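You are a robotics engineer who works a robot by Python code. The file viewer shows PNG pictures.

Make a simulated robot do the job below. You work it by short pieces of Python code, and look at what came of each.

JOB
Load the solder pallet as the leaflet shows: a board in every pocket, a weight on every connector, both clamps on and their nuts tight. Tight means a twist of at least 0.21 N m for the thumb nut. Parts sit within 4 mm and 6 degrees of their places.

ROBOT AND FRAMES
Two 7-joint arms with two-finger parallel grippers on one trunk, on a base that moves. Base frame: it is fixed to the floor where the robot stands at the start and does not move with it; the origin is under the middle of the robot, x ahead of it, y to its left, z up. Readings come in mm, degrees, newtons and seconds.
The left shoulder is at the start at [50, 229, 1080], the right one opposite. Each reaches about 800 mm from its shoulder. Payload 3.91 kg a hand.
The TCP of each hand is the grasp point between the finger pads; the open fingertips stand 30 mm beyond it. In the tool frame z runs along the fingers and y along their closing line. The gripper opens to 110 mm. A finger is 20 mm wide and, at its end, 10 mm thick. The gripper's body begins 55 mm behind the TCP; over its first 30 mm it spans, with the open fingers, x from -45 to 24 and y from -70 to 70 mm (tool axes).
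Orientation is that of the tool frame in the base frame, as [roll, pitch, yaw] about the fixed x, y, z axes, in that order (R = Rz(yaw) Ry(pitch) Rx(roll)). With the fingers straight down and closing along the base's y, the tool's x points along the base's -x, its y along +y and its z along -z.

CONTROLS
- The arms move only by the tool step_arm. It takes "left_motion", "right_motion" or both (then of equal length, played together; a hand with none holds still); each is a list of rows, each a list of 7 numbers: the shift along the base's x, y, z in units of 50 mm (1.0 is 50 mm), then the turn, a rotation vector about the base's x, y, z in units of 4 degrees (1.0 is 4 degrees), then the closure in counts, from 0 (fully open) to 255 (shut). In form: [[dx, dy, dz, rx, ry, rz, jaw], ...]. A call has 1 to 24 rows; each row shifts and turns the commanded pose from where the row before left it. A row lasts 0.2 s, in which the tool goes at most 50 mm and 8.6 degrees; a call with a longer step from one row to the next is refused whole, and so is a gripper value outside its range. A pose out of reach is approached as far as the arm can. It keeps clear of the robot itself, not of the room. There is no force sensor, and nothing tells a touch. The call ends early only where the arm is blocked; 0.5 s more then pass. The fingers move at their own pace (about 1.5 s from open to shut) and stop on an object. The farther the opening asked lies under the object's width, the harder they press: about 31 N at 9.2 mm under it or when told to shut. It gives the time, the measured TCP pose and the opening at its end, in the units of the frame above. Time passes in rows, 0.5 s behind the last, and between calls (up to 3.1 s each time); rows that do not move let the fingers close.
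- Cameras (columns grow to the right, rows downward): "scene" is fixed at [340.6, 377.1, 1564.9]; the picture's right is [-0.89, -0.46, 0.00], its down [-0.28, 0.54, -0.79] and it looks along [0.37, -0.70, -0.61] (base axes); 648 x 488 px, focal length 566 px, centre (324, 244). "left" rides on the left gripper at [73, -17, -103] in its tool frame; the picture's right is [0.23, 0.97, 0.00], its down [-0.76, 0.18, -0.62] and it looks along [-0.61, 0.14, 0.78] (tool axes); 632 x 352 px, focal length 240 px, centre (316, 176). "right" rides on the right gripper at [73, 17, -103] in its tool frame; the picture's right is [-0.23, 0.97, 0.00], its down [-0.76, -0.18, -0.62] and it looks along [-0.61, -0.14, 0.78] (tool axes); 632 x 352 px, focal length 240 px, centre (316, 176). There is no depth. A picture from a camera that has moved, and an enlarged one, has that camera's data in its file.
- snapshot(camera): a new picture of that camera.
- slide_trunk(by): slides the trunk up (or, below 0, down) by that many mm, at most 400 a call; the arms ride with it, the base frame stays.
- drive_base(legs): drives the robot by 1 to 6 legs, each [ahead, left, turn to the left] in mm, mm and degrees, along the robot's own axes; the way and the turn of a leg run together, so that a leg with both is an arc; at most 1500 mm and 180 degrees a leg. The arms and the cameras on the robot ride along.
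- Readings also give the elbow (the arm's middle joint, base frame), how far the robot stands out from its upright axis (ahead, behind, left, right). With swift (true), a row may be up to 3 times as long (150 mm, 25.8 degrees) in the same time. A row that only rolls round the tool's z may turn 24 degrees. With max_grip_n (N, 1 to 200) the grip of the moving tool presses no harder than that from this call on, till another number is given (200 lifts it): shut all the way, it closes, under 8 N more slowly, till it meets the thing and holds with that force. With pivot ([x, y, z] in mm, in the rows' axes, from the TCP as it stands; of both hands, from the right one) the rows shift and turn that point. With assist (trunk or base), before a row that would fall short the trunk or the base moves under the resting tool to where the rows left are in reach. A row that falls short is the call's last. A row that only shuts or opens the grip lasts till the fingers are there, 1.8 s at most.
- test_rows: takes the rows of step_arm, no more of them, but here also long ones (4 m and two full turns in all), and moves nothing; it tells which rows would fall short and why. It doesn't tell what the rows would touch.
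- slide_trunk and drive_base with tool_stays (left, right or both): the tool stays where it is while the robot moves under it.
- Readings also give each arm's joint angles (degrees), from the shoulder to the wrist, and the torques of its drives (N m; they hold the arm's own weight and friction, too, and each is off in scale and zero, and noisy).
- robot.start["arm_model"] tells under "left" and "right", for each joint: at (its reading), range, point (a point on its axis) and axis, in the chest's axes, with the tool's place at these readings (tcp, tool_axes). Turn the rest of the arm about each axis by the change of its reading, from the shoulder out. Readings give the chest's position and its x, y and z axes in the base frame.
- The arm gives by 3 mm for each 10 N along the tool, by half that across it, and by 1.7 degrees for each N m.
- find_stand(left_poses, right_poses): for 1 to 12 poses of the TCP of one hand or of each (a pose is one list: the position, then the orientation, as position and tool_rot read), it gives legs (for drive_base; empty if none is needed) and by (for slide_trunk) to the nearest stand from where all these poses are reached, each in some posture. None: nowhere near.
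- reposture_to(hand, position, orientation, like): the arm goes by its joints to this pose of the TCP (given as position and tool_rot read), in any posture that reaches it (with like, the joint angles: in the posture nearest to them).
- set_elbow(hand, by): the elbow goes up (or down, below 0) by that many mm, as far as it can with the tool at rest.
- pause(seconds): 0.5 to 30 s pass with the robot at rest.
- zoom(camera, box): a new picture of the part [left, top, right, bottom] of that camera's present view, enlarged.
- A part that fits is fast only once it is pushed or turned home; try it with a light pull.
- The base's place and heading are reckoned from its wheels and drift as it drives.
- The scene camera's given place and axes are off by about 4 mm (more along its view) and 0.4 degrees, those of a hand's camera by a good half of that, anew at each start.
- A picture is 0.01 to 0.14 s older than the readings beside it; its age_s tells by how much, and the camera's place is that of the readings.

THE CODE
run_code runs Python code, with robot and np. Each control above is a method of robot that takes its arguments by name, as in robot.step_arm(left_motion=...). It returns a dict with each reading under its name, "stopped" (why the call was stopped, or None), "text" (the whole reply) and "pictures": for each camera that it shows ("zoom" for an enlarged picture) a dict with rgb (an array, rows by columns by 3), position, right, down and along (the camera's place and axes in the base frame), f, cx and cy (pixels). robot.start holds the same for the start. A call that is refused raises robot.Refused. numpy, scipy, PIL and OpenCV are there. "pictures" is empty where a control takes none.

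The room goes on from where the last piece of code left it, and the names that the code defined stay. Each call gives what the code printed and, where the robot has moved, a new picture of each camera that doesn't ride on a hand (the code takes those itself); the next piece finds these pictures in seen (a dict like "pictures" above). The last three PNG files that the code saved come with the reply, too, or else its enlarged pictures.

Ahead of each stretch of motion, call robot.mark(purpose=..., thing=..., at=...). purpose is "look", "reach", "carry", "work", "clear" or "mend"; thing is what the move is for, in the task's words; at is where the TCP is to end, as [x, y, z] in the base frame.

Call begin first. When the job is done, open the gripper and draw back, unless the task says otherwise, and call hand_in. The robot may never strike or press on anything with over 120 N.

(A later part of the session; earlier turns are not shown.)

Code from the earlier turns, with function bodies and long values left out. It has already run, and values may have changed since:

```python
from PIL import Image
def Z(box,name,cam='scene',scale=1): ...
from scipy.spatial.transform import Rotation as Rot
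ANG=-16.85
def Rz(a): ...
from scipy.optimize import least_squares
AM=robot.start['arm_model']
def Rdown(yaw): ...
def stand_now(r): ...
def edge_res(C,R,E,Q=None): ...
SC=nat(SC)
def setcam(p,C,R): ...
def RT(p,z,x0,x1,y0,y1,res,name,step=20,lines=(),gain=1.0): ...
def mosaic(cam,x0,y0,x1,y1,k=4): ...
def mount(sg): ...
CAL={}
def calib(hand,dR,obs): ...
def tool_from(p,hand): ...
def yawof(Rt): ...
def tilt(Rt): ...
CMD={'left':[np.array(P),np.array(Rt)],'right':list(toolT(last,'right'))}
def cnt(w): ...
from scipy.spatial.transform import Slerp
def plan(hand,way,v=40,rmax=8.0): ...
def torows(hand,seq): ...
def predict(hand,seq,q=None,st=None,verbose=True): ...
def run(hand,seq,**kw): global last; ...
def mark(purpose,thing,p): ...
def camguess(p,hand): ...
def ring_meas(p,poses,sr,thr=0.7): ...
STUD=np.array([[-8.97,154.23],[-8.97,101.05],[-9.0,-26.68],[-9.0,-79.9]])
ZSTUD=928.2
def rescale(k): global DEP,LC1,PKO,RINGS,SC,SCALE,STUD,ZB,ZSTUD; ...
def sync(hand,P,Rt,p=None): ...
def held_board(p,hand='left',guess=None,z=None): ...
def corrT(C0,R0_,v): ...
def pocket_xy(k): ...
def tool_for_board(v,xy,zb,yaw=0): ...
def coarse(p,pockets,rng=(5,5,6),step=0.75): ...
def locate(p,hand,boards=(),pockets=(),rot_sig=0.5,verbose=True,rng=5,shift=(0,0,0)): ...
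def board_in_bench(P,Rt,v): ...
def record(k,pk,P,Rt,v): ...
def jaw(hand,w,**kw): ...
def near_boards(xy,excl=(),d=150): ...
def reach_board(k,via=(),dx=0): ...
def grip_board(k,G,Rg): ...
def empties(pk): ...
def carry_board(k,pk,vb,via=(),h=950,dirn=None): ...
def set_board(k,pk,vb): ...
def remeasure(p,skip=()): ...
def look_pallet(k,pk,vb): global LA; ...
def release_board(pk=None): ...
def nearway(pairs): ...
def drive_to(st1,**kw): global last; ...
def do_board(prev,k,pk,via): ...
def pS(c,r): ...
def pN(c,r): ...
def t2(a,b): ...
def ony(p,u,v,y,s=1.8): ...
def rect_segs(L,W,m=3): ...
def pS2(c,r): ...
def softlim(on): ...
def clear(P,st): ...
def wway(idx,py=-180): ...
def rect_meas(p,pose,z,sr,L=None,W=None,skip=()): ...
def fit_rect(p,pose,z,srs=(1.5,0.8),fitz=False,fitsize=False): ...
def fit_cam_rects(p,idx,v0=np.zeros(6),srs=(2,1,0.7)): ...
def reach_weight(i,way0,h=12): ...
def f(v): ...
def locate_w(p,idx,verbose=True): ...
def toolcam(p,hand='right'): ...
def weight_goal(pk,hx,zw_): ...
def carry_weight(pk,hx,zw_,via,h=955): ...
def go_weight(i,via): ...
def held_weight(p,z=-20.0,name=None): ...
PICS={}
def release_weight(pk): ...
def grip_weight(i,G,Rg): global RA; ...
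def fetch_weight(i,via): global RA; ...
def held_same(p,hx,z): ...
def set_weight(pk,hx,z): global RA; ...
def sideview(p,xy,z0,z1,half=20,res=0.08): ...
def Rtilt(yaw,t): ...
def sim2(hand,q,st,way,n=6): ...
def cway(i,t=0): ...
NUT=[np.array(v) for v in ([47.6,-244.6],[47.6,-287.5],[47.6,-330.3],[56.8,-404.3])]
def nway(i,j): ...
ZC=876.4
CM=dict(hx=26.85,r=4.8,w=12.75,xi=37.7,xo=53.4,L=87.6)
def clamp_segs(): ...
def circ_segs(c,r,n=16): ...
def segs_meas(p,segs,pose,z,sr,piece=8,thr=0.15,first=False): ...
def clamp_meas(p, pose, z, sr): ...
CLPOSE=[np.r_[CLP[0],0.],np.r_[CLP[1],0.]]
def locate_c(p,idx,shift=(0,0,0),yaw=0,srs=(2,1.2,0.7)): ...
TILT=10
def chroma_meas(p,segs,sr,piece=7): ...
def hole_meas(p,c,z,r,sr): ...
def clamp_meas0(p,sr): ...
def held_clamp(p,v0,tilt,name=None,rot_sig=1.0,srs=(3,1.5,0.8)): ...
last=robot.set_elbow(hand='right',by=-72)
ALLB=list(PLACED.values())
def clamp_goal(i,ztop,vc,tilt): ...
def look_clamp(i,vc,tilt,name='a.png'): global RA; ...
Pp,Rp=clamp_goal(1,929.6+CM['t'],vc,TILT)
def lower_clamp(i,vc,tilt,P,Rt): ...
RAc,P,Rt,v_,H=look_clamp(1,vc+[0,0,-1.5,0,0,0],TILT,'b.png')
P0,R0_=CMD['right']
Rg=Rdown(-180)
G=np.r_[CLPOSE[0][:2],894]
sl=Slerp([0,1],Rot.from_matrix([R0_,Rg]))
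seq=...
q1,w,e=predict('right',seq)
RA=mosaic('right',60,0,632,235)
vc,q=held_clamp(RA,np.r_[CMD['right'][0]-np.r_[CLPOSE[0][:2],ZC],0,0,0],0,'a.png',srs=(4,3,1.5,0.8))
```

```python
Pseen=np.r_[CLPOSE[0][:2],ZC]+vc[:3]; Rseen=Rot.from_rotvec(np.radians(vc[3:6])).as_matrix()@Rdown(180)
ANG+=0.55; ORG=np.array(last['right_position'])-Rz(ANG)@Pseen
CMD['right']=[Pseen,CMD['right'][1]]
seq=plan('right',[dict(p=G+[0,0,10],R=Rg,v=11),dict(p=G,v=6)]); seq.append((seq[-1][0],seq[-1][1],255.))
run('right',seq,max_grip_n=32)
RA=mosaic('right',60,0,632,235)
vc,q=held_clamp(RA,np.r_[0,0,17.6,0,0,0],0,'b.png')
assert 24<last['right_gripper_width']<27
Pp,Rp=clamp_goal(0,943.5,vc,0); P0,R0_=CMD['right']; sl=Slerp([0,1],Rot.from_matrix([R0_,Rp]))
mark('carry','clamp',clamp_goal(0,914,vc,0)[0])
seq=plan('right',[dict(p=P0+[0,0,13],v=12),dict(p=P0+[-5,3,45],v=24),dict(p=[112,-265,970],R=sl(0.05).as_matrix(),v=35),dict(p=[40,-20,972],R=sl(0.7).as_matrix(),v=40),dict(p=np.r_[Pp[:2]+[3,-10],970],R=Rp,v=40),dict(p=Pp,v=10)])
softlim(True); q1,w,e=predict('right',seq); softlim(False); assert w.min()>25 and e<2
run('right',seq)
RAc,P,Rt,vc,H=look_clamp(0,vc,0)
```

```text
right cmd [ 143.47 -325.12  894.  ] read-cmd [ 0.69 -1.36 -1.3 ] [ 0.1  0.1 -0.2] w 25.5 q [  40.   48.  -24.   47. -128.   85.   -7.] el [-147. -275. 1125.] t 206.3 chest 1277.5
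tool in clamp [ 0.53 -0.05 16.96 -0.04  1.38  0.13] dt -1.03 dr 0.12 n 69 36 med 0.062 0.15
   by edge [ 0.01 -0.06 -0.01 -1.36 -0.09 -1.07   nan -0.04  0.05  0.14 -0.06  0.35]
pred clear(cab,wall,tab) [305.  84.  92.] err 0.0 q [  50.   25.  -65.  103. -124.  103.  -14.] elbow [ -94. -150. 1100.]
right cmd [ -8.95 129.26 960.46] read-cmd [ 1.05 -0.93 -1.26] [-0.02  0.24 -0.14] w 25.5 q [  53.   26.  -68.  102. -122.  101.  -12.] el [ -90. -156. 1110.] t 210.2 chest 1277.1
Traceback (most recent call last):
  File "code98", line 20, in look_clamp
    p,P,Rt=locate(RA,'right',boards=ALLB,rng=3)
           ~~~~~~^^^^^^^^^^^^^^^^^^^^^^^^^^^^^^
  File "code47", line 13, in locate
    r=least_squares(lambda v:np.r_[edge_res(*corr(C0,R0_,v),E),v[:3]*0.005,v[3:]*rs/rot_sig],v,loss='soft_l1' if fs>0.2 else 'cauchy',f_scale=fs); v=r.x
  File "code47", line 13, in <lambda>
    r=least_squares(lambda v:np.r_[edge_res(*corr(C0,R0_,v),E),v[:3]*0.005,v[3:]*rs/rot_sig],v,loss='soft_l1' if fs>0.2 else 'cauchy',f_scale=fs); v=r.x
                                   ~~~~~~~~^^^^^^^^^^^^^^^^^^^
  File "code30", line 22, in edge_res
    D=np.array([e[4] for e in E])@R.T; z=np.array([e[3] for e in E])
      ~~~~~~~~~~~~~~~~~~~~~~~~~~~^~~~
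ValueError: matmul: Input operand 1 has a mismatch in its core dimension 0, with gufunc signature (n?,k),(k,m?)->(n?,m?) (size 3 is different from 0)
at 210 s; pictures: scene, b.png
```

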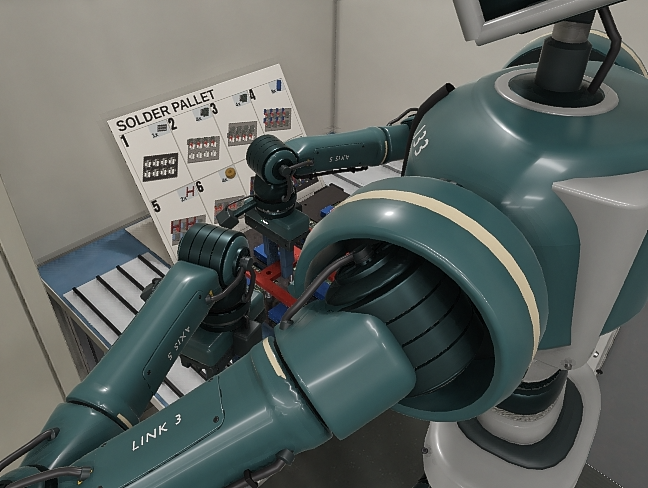

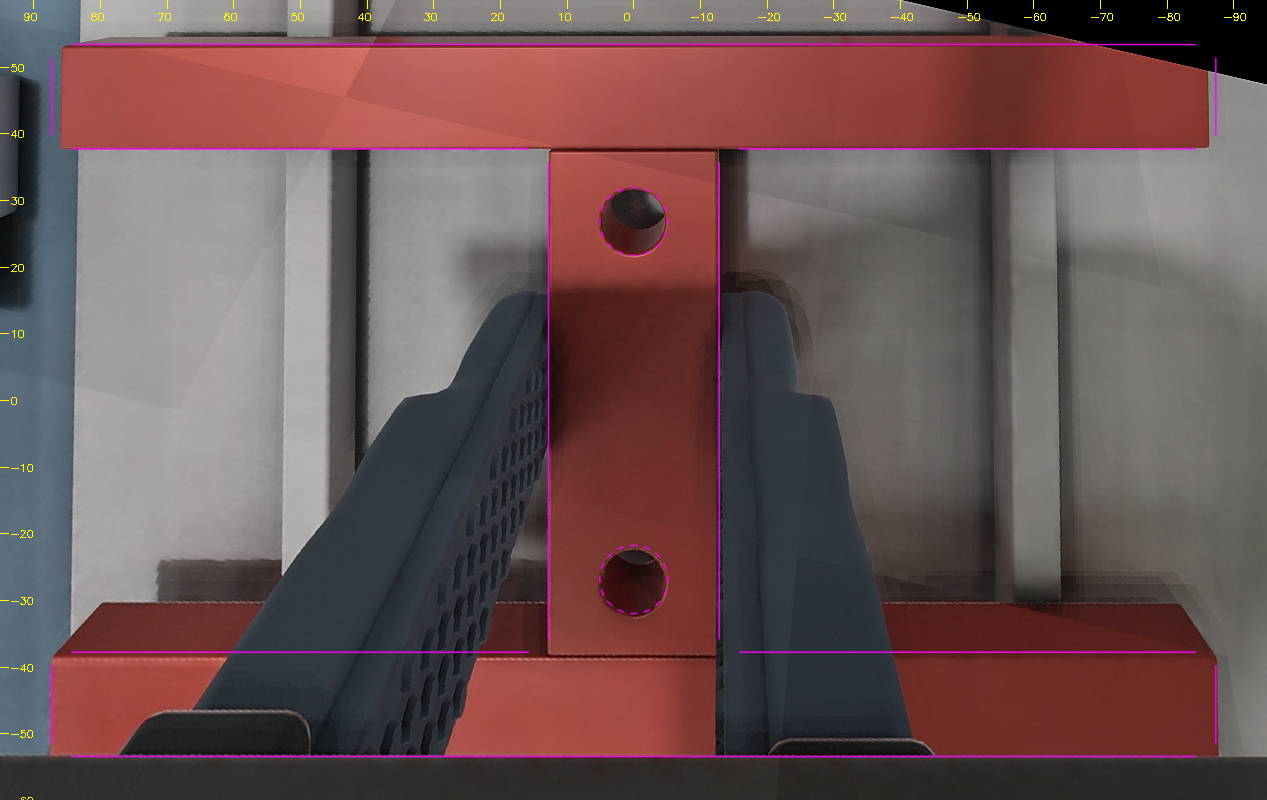

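```python
def held_clamp(p,v0,tilt,name=None,rot_sig=1.0,srs=(3,2,1.2,0.8)):
    c,Rc=CAL['right']; F=Rtilt(180,tilt); C0=F@c; R0_=F@Rc; v=np.array(v0,float)
    for sr in srs:
        q=setcam(p,*corrT(C0,R0_,v)); E,H=clamp_meas0(q,sr)
        ks=np.array([e[0] for e in E]); wt=np.where(np.isin(ks,[3,5,9,11]),2.5,1.0)
        def f(w):
            E2=[(e[0],e[1],e[2],e[3]-w[6]*(e[3]<0),e[4]) for e in E]; cam=corrT(C0,R0_,w)
            return np.r_[edge_res(*cam,E2)*wt,edge_res(*cam,H)-w[7],w[3:6]*(1.0 if sr>2 else 0.1)/rot_sig,w[6]*0.5,w[7]*0.3]
        r=least_squares(f,np.r_[v,0,0],loss='soft_l1' if sr>1 else 'cauchy',f_scale=0.5 if sr>1.5 else 0.15); v=r.x[:6]
    q=setcam(p,*corrT(C0,R0_,v)); res=r.fun[:len(E)]/wt
    print('tool in clamp',v,'dt',round(r.x[6],2),'dr',round(r.x[7],2),'n',len(E),len(H),'med',np.median(abs(res)).round(3),np.median(abs(r.fun[len(E):len(E)+len(H)])).round(3))
    if name:
        print('   by edge',np.array([np.median(res[ks==k]) if (ks==k).any() else np.nan for k in range(12)]))
        RT(q,0,-60,60,-95,95,0.15,name,10,gain=1.3,lines=[(a,b) for a,b,n in clamp_segs()+circ_segs(np.array([CM['hx'],0]),CM['r'])+circ_segs(np.array([-CM['hx'],0]),CM['r'])])
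    return v,q
vc,q=held_clamp(RA,np.r_[0.5,0,18.5,0,0,0],0,'b.png')
def look_clamp(i,vc,tilt,name='a.png',rng=6):
    global RA
    RA=mosaic('right',20,0,632,235)
    Image.fromarray(RA['rgb'][:940,80:]).resize((1373,527),Image.LANCZOS).save(name)
    p,P,Rt=locate(RA,'right',boards=ALLB,rng=rng)
    v,q=held_clamp(RA,vc,tilt,srs=(1.6,1.2,0.8))
    D=Rot.from_rotvec(np.radians(v[3:6])).as_matrix(); Rc=Rt@(D@Rtilt(180,tilt)).T; O=P-Rc@v[:3]
    H=[O+Rc@[sg*CM['hx'],0,-CM['t']] for sg in (1,-1)]
    print('  holes (underside) - studs',H[0][:2]-STUD[2*i],H[1][:2]-STUD[2*i+1],'z',round(H[0][2],2),round(H[1][2],2),'rot',np.degrees(Rot.from_matrix(Rc@Rz(-90)).as_rotvec()))
    return p,P,Rt,v,H
RAc,P,Rt,vc,H=look_clamp(0,vc,0)
```

```text
tool in clamp [ 0.47 -0.27 17.56  0.14  0.12  0.02] dt -0.14 dr -0.28 n 79 40 med 0.036 0.148
   by edge [-0.03  0.08  0.03 -0.01 -0.02 -0.04   nan -0.97 -0.01 -0.01 -0.03 -0.02]
seen tool [ -7.19 125.27 960.86] -cmd [ 1.76 -3.99  0.39] drot [-0.02  0.18  0.03] rings 4 edges 0 med 0.02
tool in clamp [ 0.47 -0.27 17.54  0.16  0.11  0.02] dt -0.11 dr -0.27 n 79 40 med 0.035 0.151
  holes (underside) - studs [ 1.49 -4.51] [ 1.62 -4.56] z 933.33 934.54 rot [-1.29 -0.02  0.14]
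at 210 s; pictures: b.png, a.png
```

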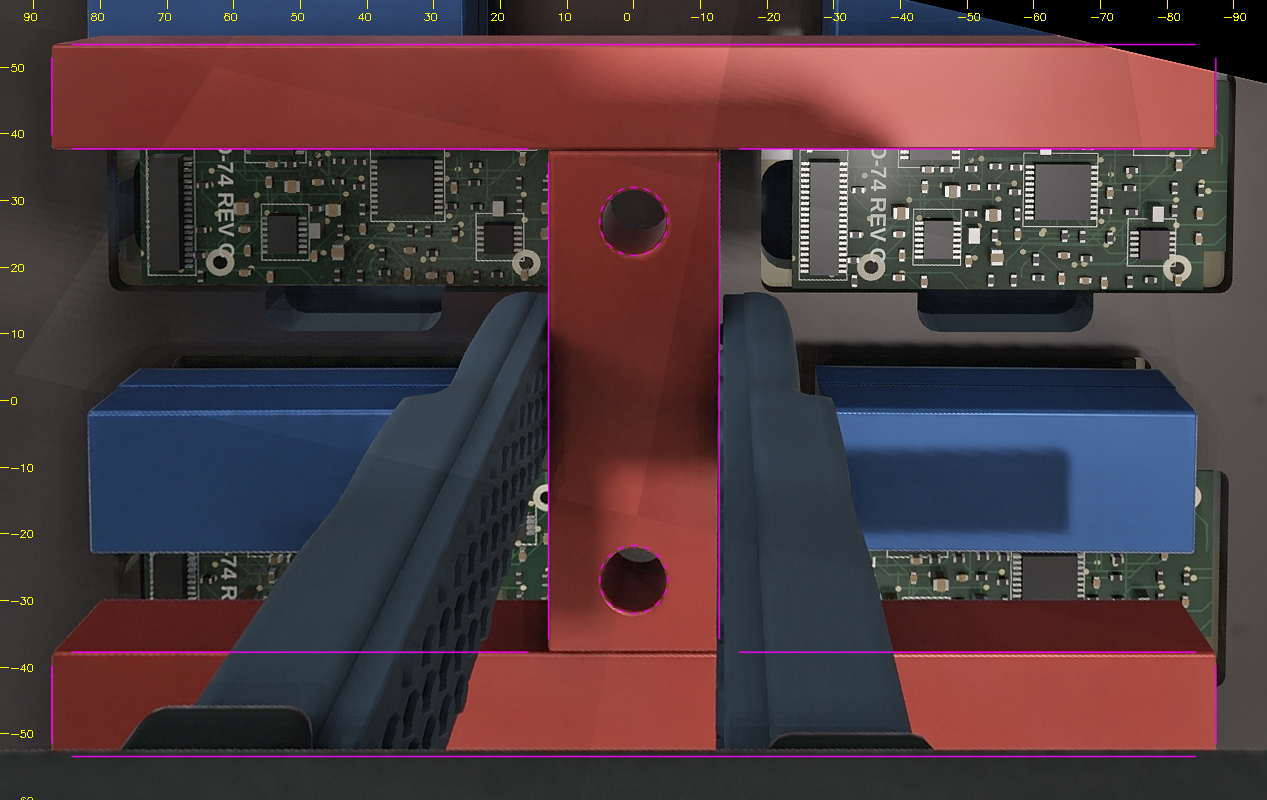

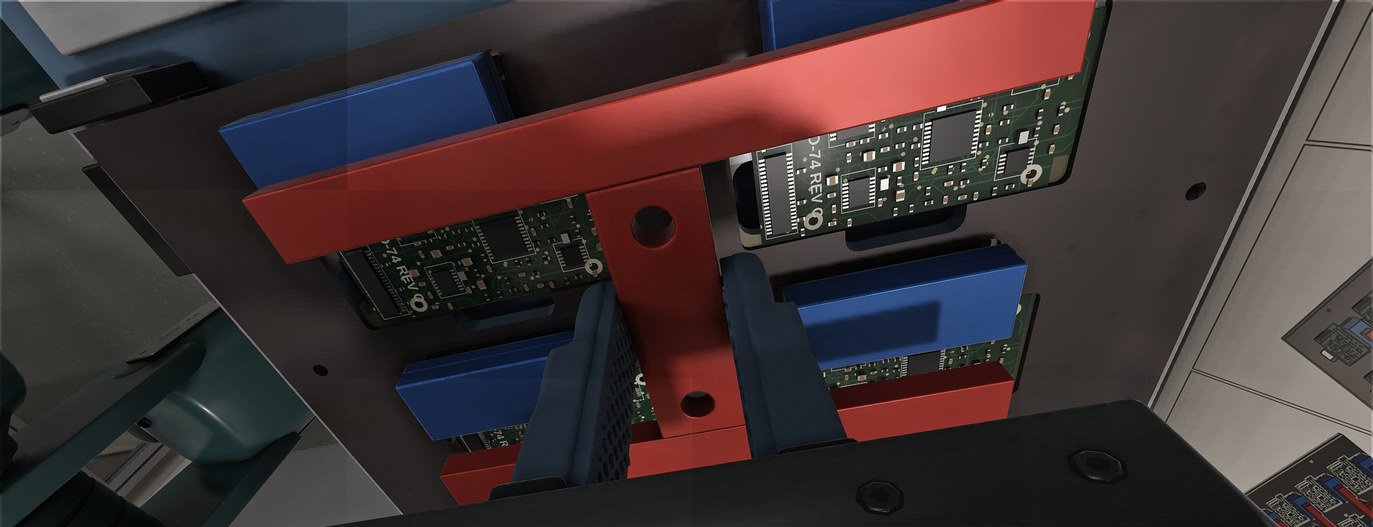

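```python
sync('right',P,Rt)
Pp,Rp=clamp_goal(0,930.3+CM['t'],vc,0)
run('right',plan('right',[dict(p=Pp,R=Rp,n=2)]))
RAc,P,Rt,vc,H=look_clamp(0,vc,0,rng=3)
RT(RAc,ZSTUD,-20,2,143,167,0.04,'b.png',2,gain=1.8,lines=[(a,b) for a,b,n in circ_segs(STUD[0],2.97)]);
```

```text
right cmd [ -8.73 129.19 957.24] read-cmd [-0.54  3.11 -1.44] [-0.39 -0.26 -0.02] w 25.5 q [  52.   26.  -68.  102. -123.  100.  -12.] el [ -89. -153. 1108.] t 210.9 chest 1277.1
seen tool [ -8.43 128.89 957.28] -cmd [ 0.29 -0.3   0.04] drot [-0.02 -0.15  0.13] rings 3 edges 0 med 0.005
tool in clamp [ 0.6  -0.14 17.6  -0.2   0.71  0.06] dt -0.05 dr -0.04 n 79 40 med 0.043 0.459
  holes (underside) - studs [ 0.29 -0.13] [ 0.38 -0.19] z 930.55 930.0 rot [0.58 0.2  0.09]
at 211 s; pictures: scene, a.png, b.png
```

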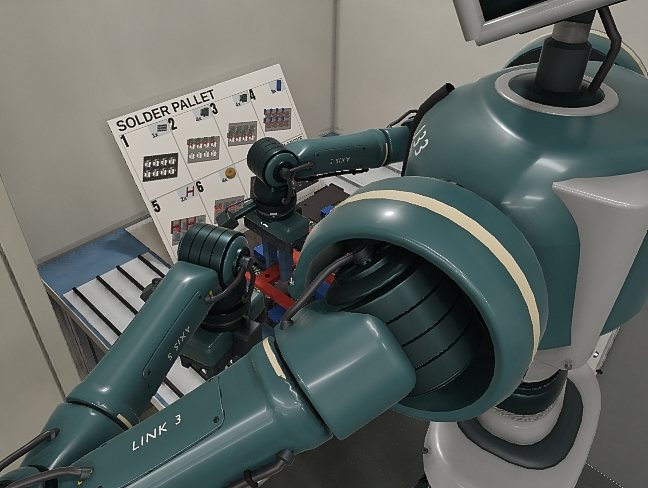

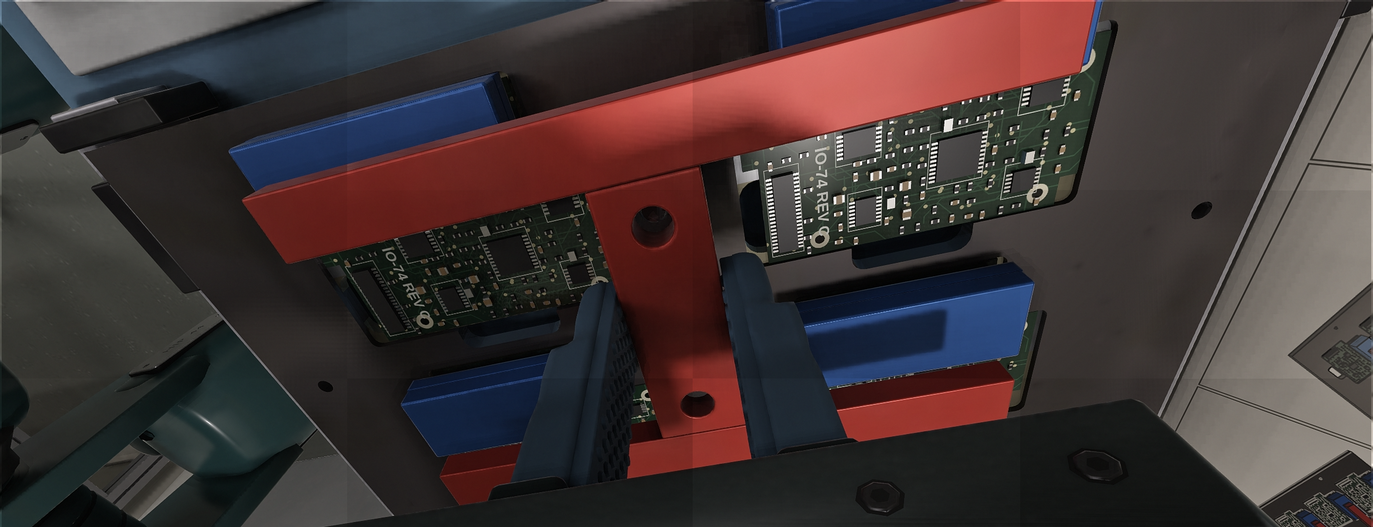

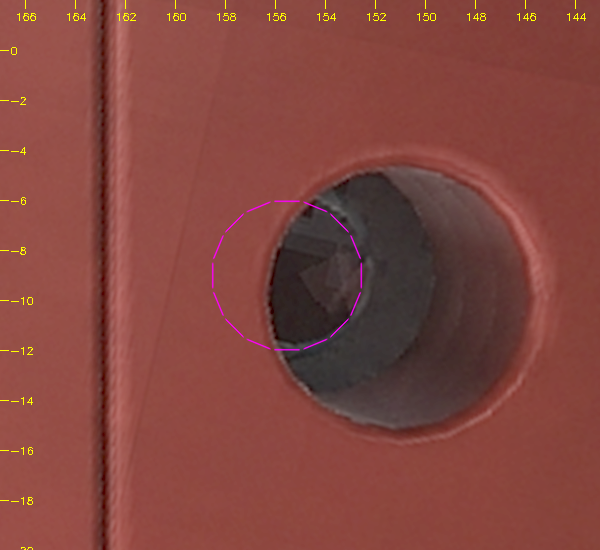

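```python
vc=np.array([0.47,-0.27,17.55,0.1,0.12,0.02])
sync('right',P,CMD['right'][1])
Pp,Rp=clamp_goal(0,922.5+CM['t'],vc,0)
run('right',plan('right',[dict(p=Pp,R=Rp,v=3)]))
RAc,P,Rt,v_,H=look_clamp(0,vc,0,rng=3)
assert P[2]-Pp[2]<1.8 and abs(v_[2]-vc[2])<0.8
Pp,Rp=clamp_goal(0,904.3+CM['t'],vc,0)
run('right',plan('right',[dict(p=Pp+[0,0,4],R=Rp,v=7),dict(p=Pp,v=3)]))
RAc,P,Rt,v_,H=look_clamp(0,vc,0,rng=3)
```

```text
right cmd [ -8.73 129.19 949.45] read-cmd [-2.29  3.74 -0.75] [-0.38 -0.2  -0.02] w 25.5 q [  52.   26.  -69.  102. -123.   99.  -12.] el [ -93. -153. 1105.] t 211.9 chest 1277.1
seen tool [ -8.99 129.89 950.1 ] -cmd [-0.26  0.69  0.65] drot [-0.14 -0.07  0.1 ] rings 4 edges 0 med 0.011
tool in clamp [ 0.46 -0.29 17.55  0.16  0.11  0.02] dt -0.08 dr -0.24 n 79 40 med 0.04 0.2
  holes (underside) - studs [-0.27  0.66] [-0.17  0.6 ] z 923.09 923.22 rot [-0.14 -0.13  0.1 ]
right cmd [ -8.73 129.19 931.25] read-cmd [-3.33  3.75 -0.35] [-0.38 -0.    0.08] w 25.5 q [  50.   25.  -70.  100. -125.   97.  -13.] el [ -95. -152. 1097.] t 213.0 chest 1277.1
seen tool [ -9.58 130.5  932.14] -cmd [-0.85  1.3   0.89] drot [-0.22 -0.03  0.2 ] rings 5 edges 0 med 0.021
tool in clamp [ 0.46 -0.26 17.55  0.14  0.11  0.03] dt -0.13 dr -0.0 n 79 38 med 0.04 0.199
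  holes (underside) - studs [-0.89  1.24] [-0.72  1.18] z 905.08 905.3 rot [-0.23 -0.07  0.19]
at 213 s; pictures: scene, a.png
```

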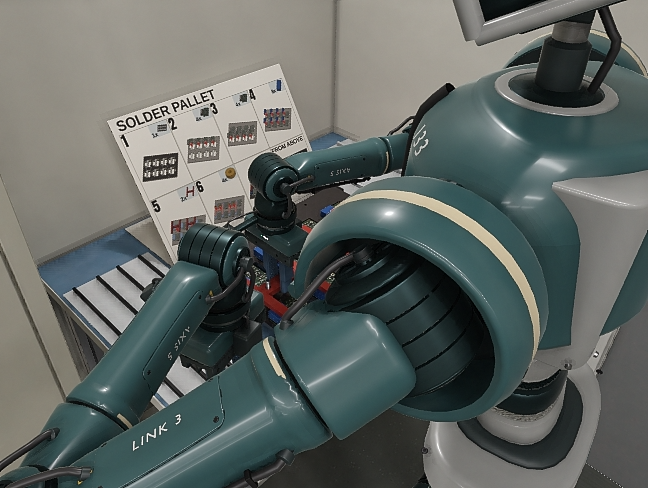

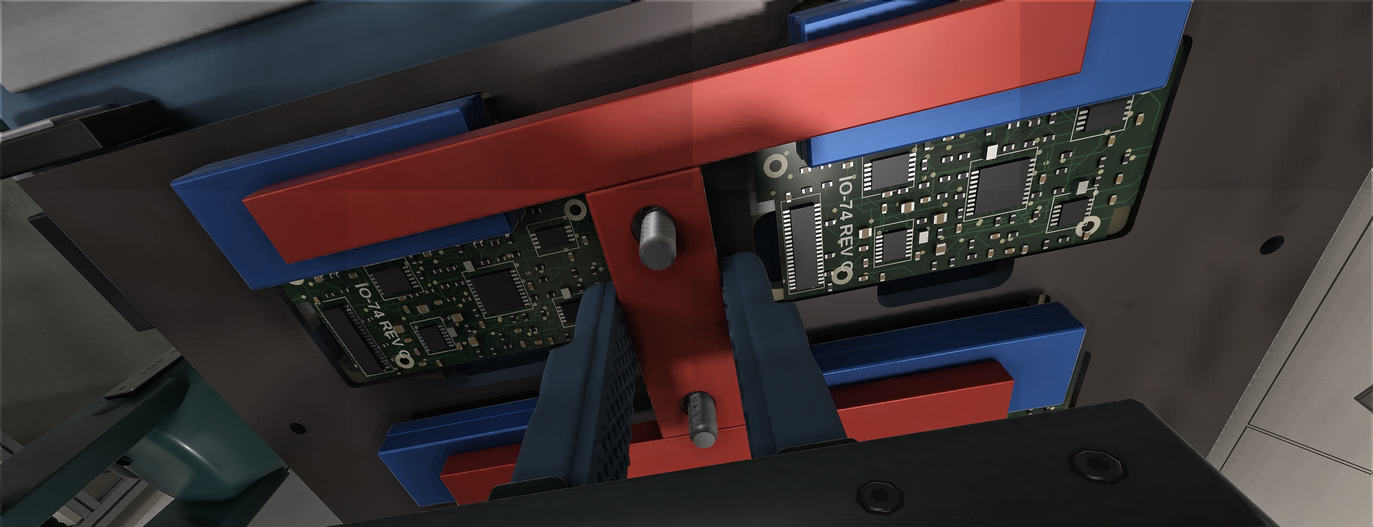

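```python
mark('clear','clamp',CMD['right'][0]+[0,0,45]); jaw('right',42)
RAc,P,Rt,v_,H=look_clamp(0,vc+[0,0,-0.8,0,0,0],0,'c.png',rng=3); PICS['c0']=RAc
sync('right',P,Rt)
RT(PICS[(0,3)],871,25,75,-310,-220,0.08,'a.png',5,gain=1.4)
Image.fromarray(np.hstack([sideview(PICS[(0,3)],NUT[0],840,890,22),sideview(SC,NUT[1],840,890,22)])).save('b.png')
```

```text
right cmd [ -8.73 129.19 931.25] read-cmd [-3.33  3.75 -0.35] [-0.38  0.1   0.08] w 42.1 q [  50.   25.  -70.  100. -125.   97.  -13.] el [ -95. -152. 1097.] t 213.6 chest 1277.1
seen tool [ -9.57 130.53 932.1 ] -cmd [-0.84  1.33  0.85] drot [-0.2  -0.01  0.21] rings 5 edges 0 med 0.021
tool in clamp [ 0.68 -0.25 17.91  0.21  0.71 -0.01] dt -0.5 dr -0.02 n 78 35 med 0.051 0.283
  holes (underside) - studs [-0.87  1.35] [-0.64  1.28] z 904.97 904.6 rot [ 0.4  -0.13  0.24]
at 214 s; pictures: scene, c.png, a.png, b.png
```

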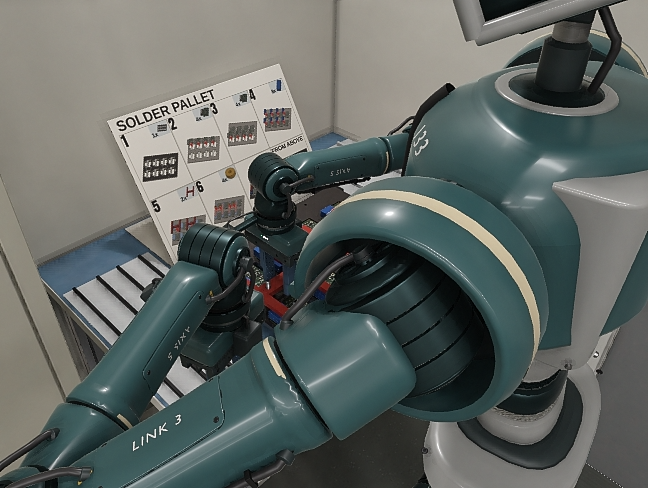

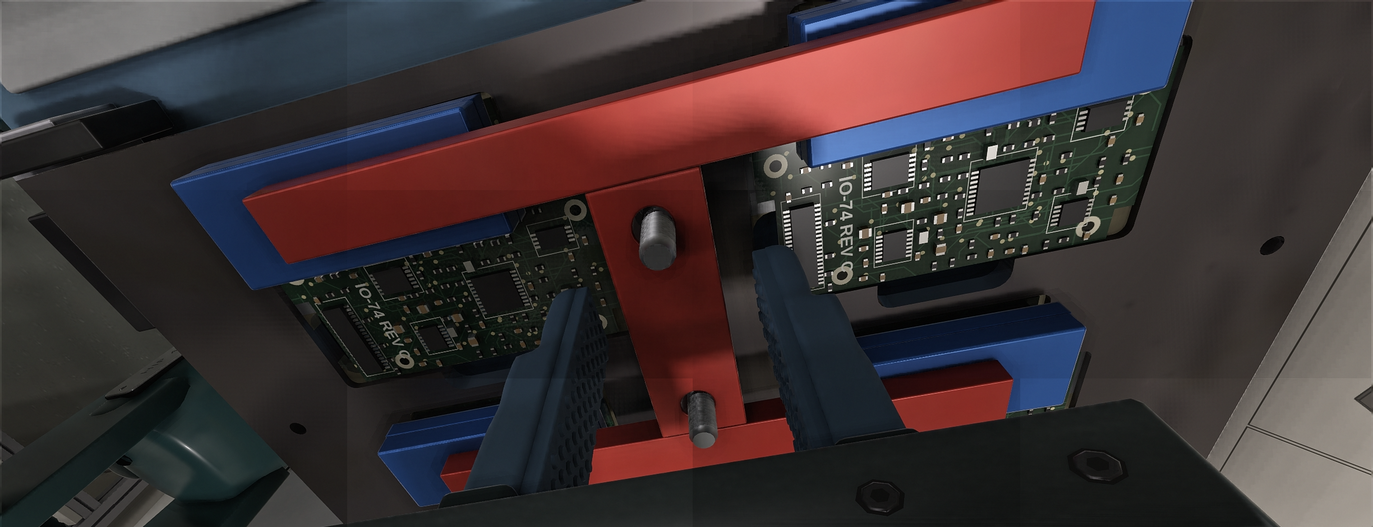

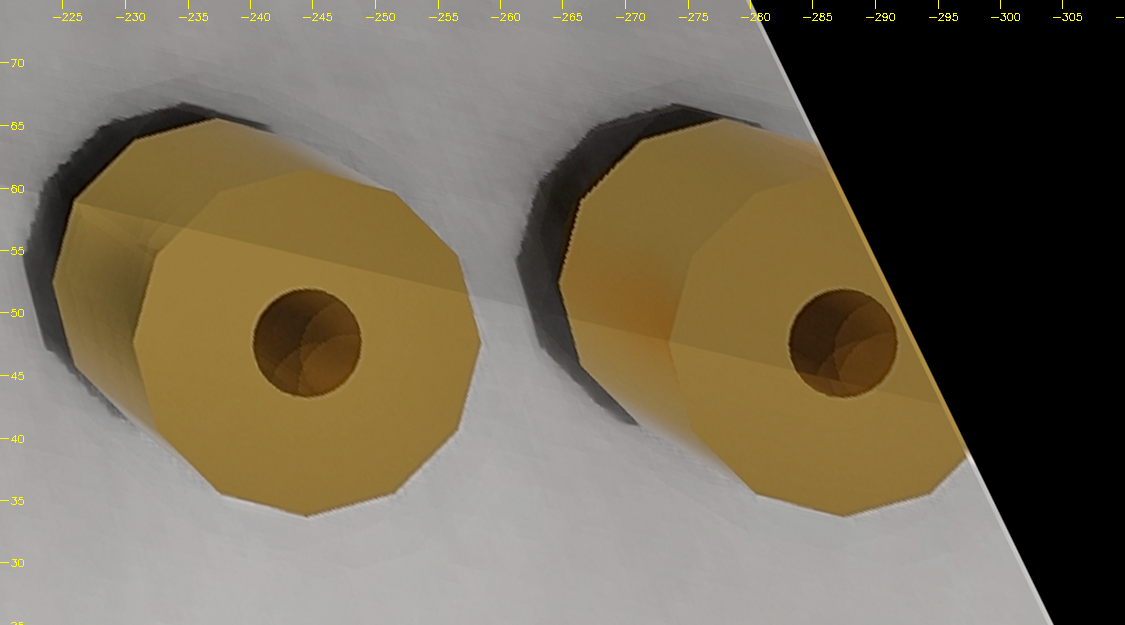

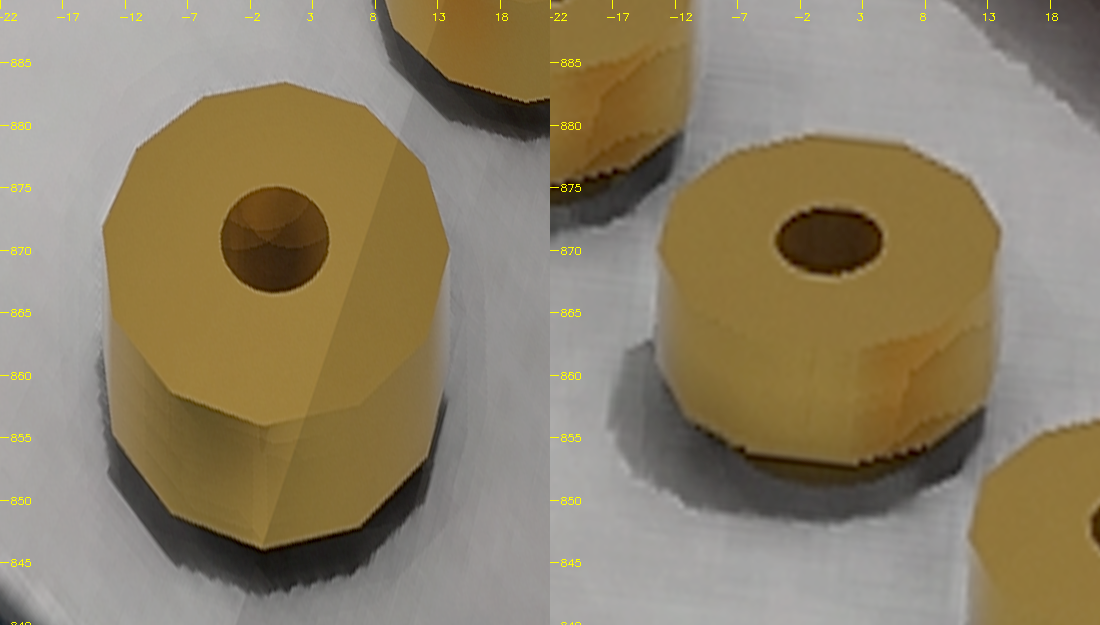

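```python
from PIL import Image
r=robot.snapshot(camera='right'); Image.fromarray(r['pictures']['right']['rgb']).resize((1264,704)).save('a.png')
r=robot.snapshot(camera='scene'); Image.fromarray(r['pictures']['scene']['rgb']).resize((1296,976)).save('b.png')
```

```text
at 214 s; pictures: a.png, b.png
```

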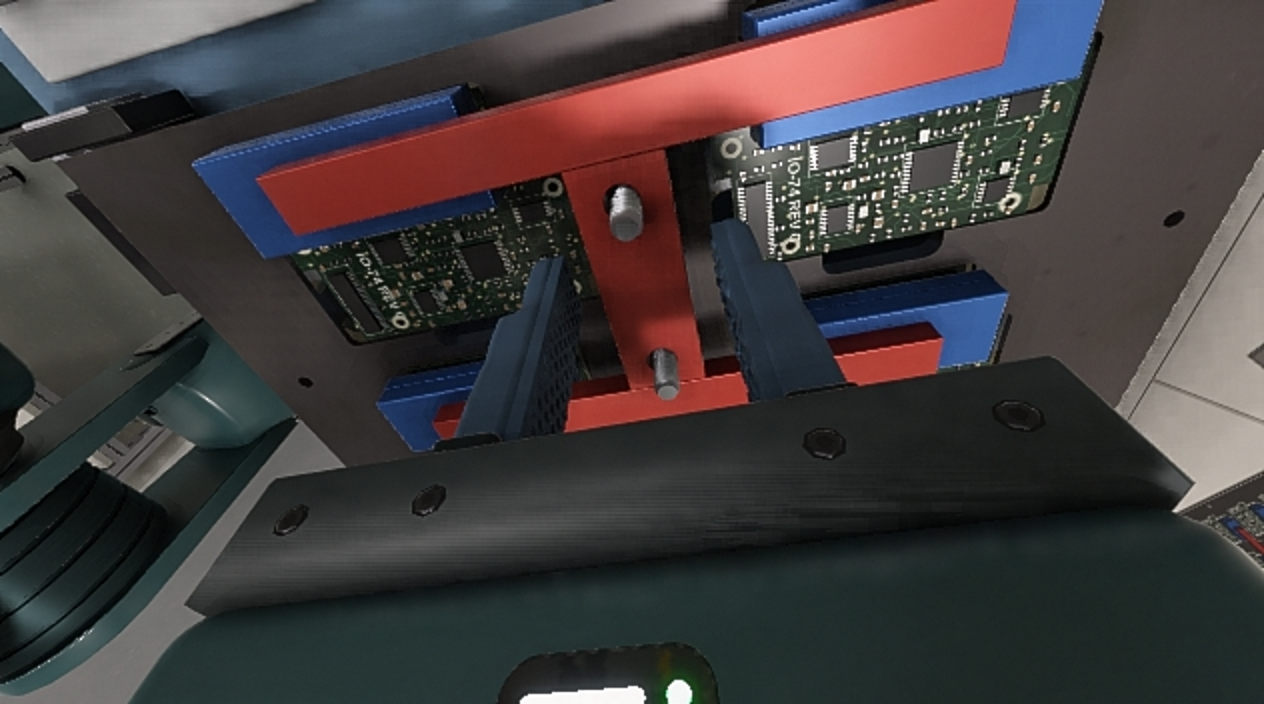

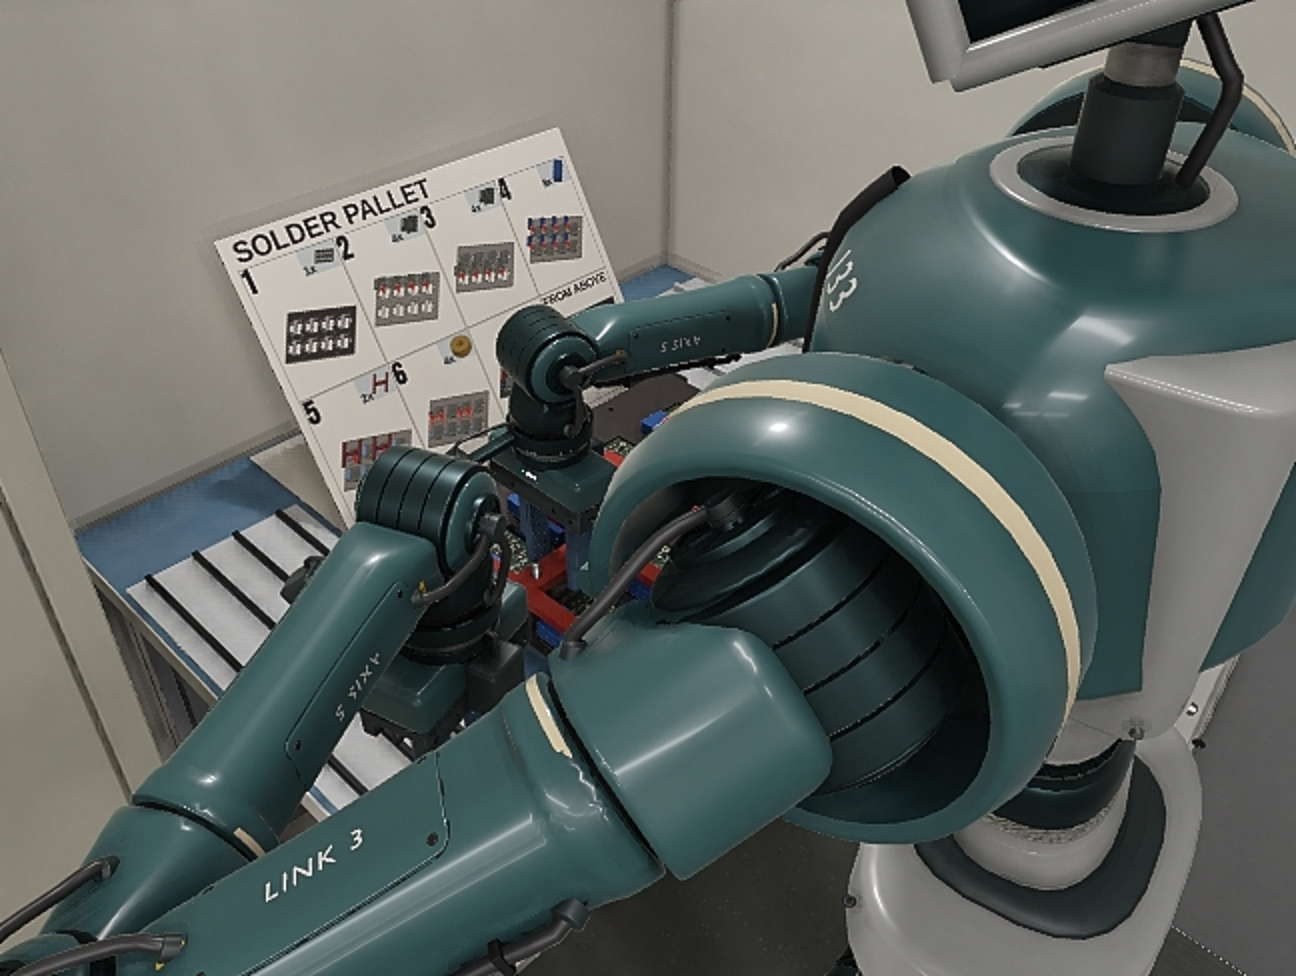

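```python
Z([190,160,260,225],'a.png')
RT(SC,871,10,100,-440,-220,0.2,'b.png',step=20)
print(NUT,STUD,ZSTUD)
print([k for k in PICS][-40:] if isinstance(PICS,dict) else len(PICS))
```

```text
[array([  47.6, -244.6]), array([  47.6, -287.5]), array([  47.6, -330.3]), array([  56.8, -404.3])] [[ -9.   155.54]
 [ -9.   101.91]
 [ -9.   -26.81]
 [ -9.   -80.48]] 928.5842
[(0, 1), (0, 2), (0, 3), (1, 0), (1, 1), (1, 2), (1, 3), 'c1', 'c0']
at 214 s; pictures: a.png, b.png
```

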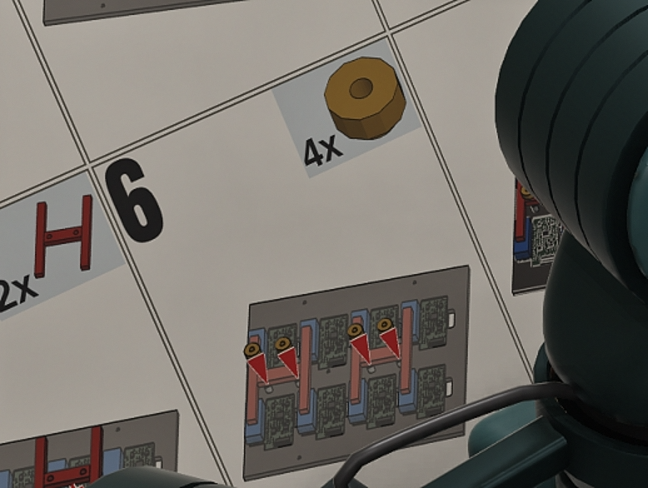

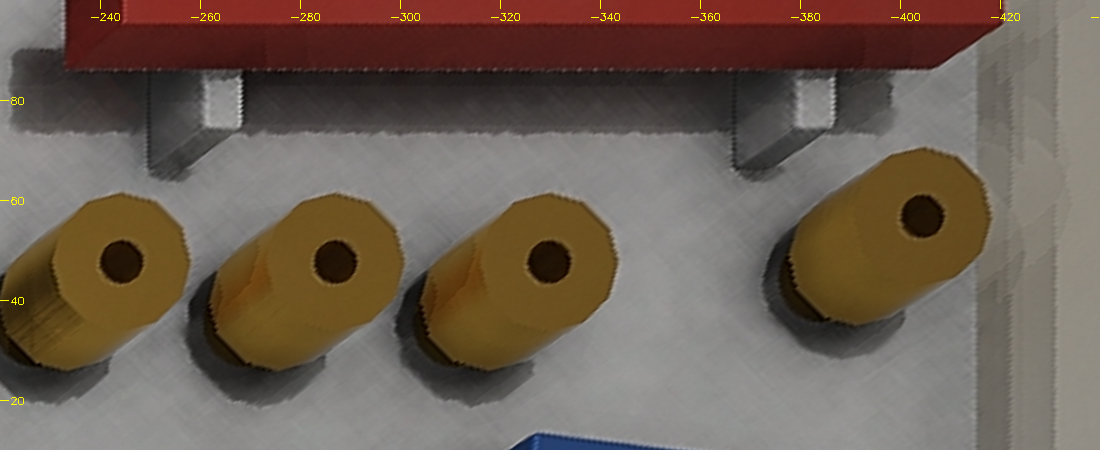

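```python
RT(SC,865,-60,200,-460,-180,0.3,'a.png',step=20)
P0=CMD['right'][0]
way=[dict(p=[P0[0],P0[1],978],R=Rdown(-90),v=25),dict(p=[30,-150,980],R=Rdown(-78),w=38,v=45),dict(p=[47.6,-244.6,930],R=Rdown(-75),v=35)]
seq=plan('right',way); print(len(seq))
softlim(True); q,_,_=predict('right',seq)
st=stand_now(last); print(st)
print(sim2('right',q,st,[(47.6,-244.6,890.5,-75),(47.6,-244.6,975,-75),(-9,155.5,975,57),(-9,155.5,960,57)]))
softlim(False)
print(robot.test_rows(right_motion=torows('right',seq))['text'])
print(AM['right']['range'])
```

```text
12
pred clear(cab,wall,tab) [308.  39.  99.] err 0.0 q [  40.   75.  -59.   93. -103.   73.  -78.] elbow [-217. -355. 1211.]
(np.float64(-428.9534011582678), np.float64(138.7682560635939), 10.4, 1277.1)
(array([  60.18,   24.19,  -76.98,   99.95, -116.67,   94.32, -155.01]), array([284.,  33.,  88.]), np.float64(0.1), array([  38.,   24.,  -77.,   89., -117.,   69., -155.]), array([  61.,   78.,  -56.,  112., -100.,   96.,  -78.]))
every row is in reach
[[-66.0, 170.0], [-23.0, 147.0], [-147.0, 147.0], [2.0, 144.0], [-164.0, 164.0], [-115.0, 115.0], [-172.0, 172.0]]
at 214 s; pictures: scene, a.png
```

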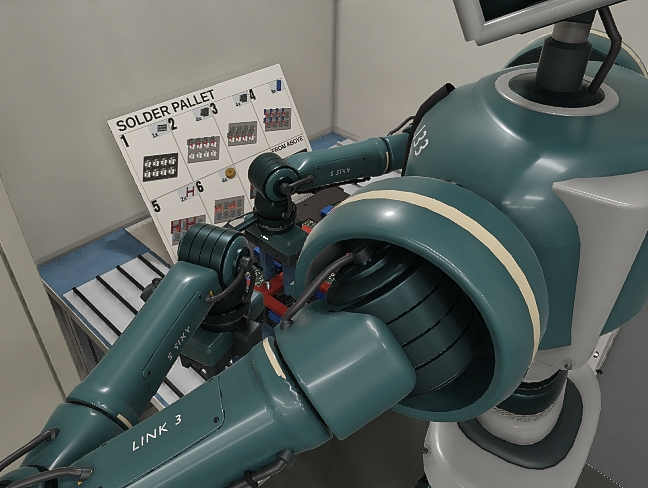

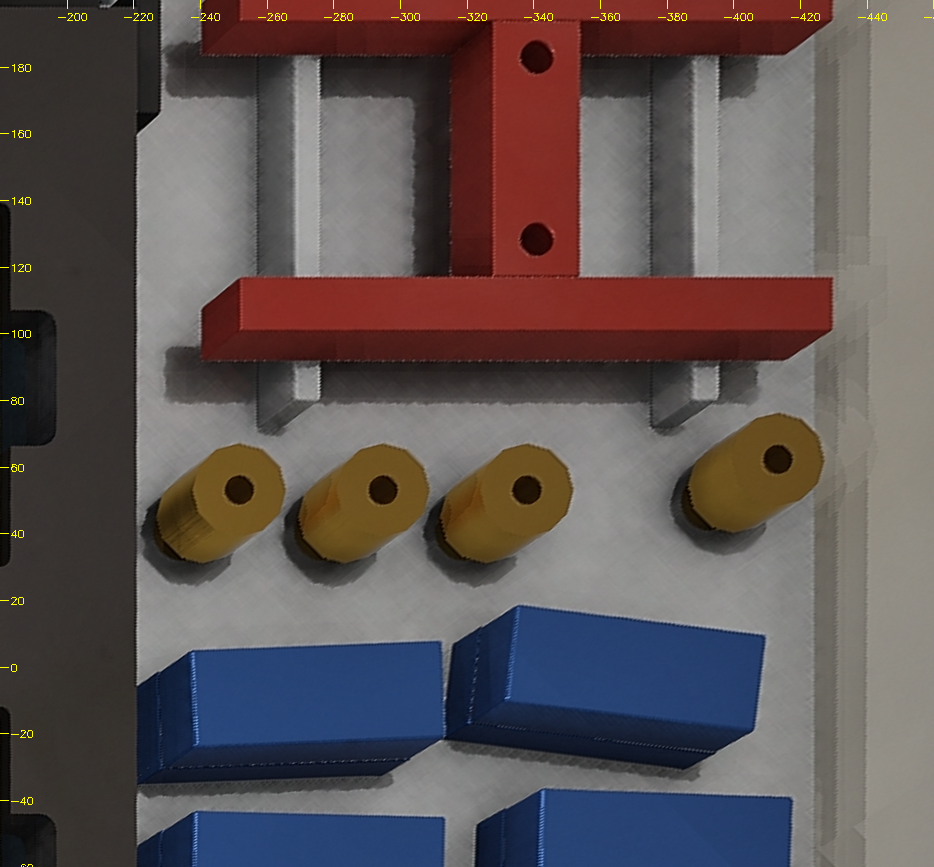

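```python
mark('reach','thumb nut',[47.6,-244.6,890.5])
run('right',seq)
p=mosaic('right',20,0,632,235); PICS['n0h']=p
Image.fromarray(p['rgb'][:940,400:2200]).save('a.png')
```

```text
right cmd [  47.6 -244.6  930. ] read-cmd [-1.57 -0.34 -1.5 ] [-0.14 -0.24 -0.5 ] w 37.8 q [  40.   75.  -60.   94. -103.   73.  -77.] el [-217. -358. 1211.] t 216.5 chest 1277.1
at 216 s; pictures: scene, a.png
```

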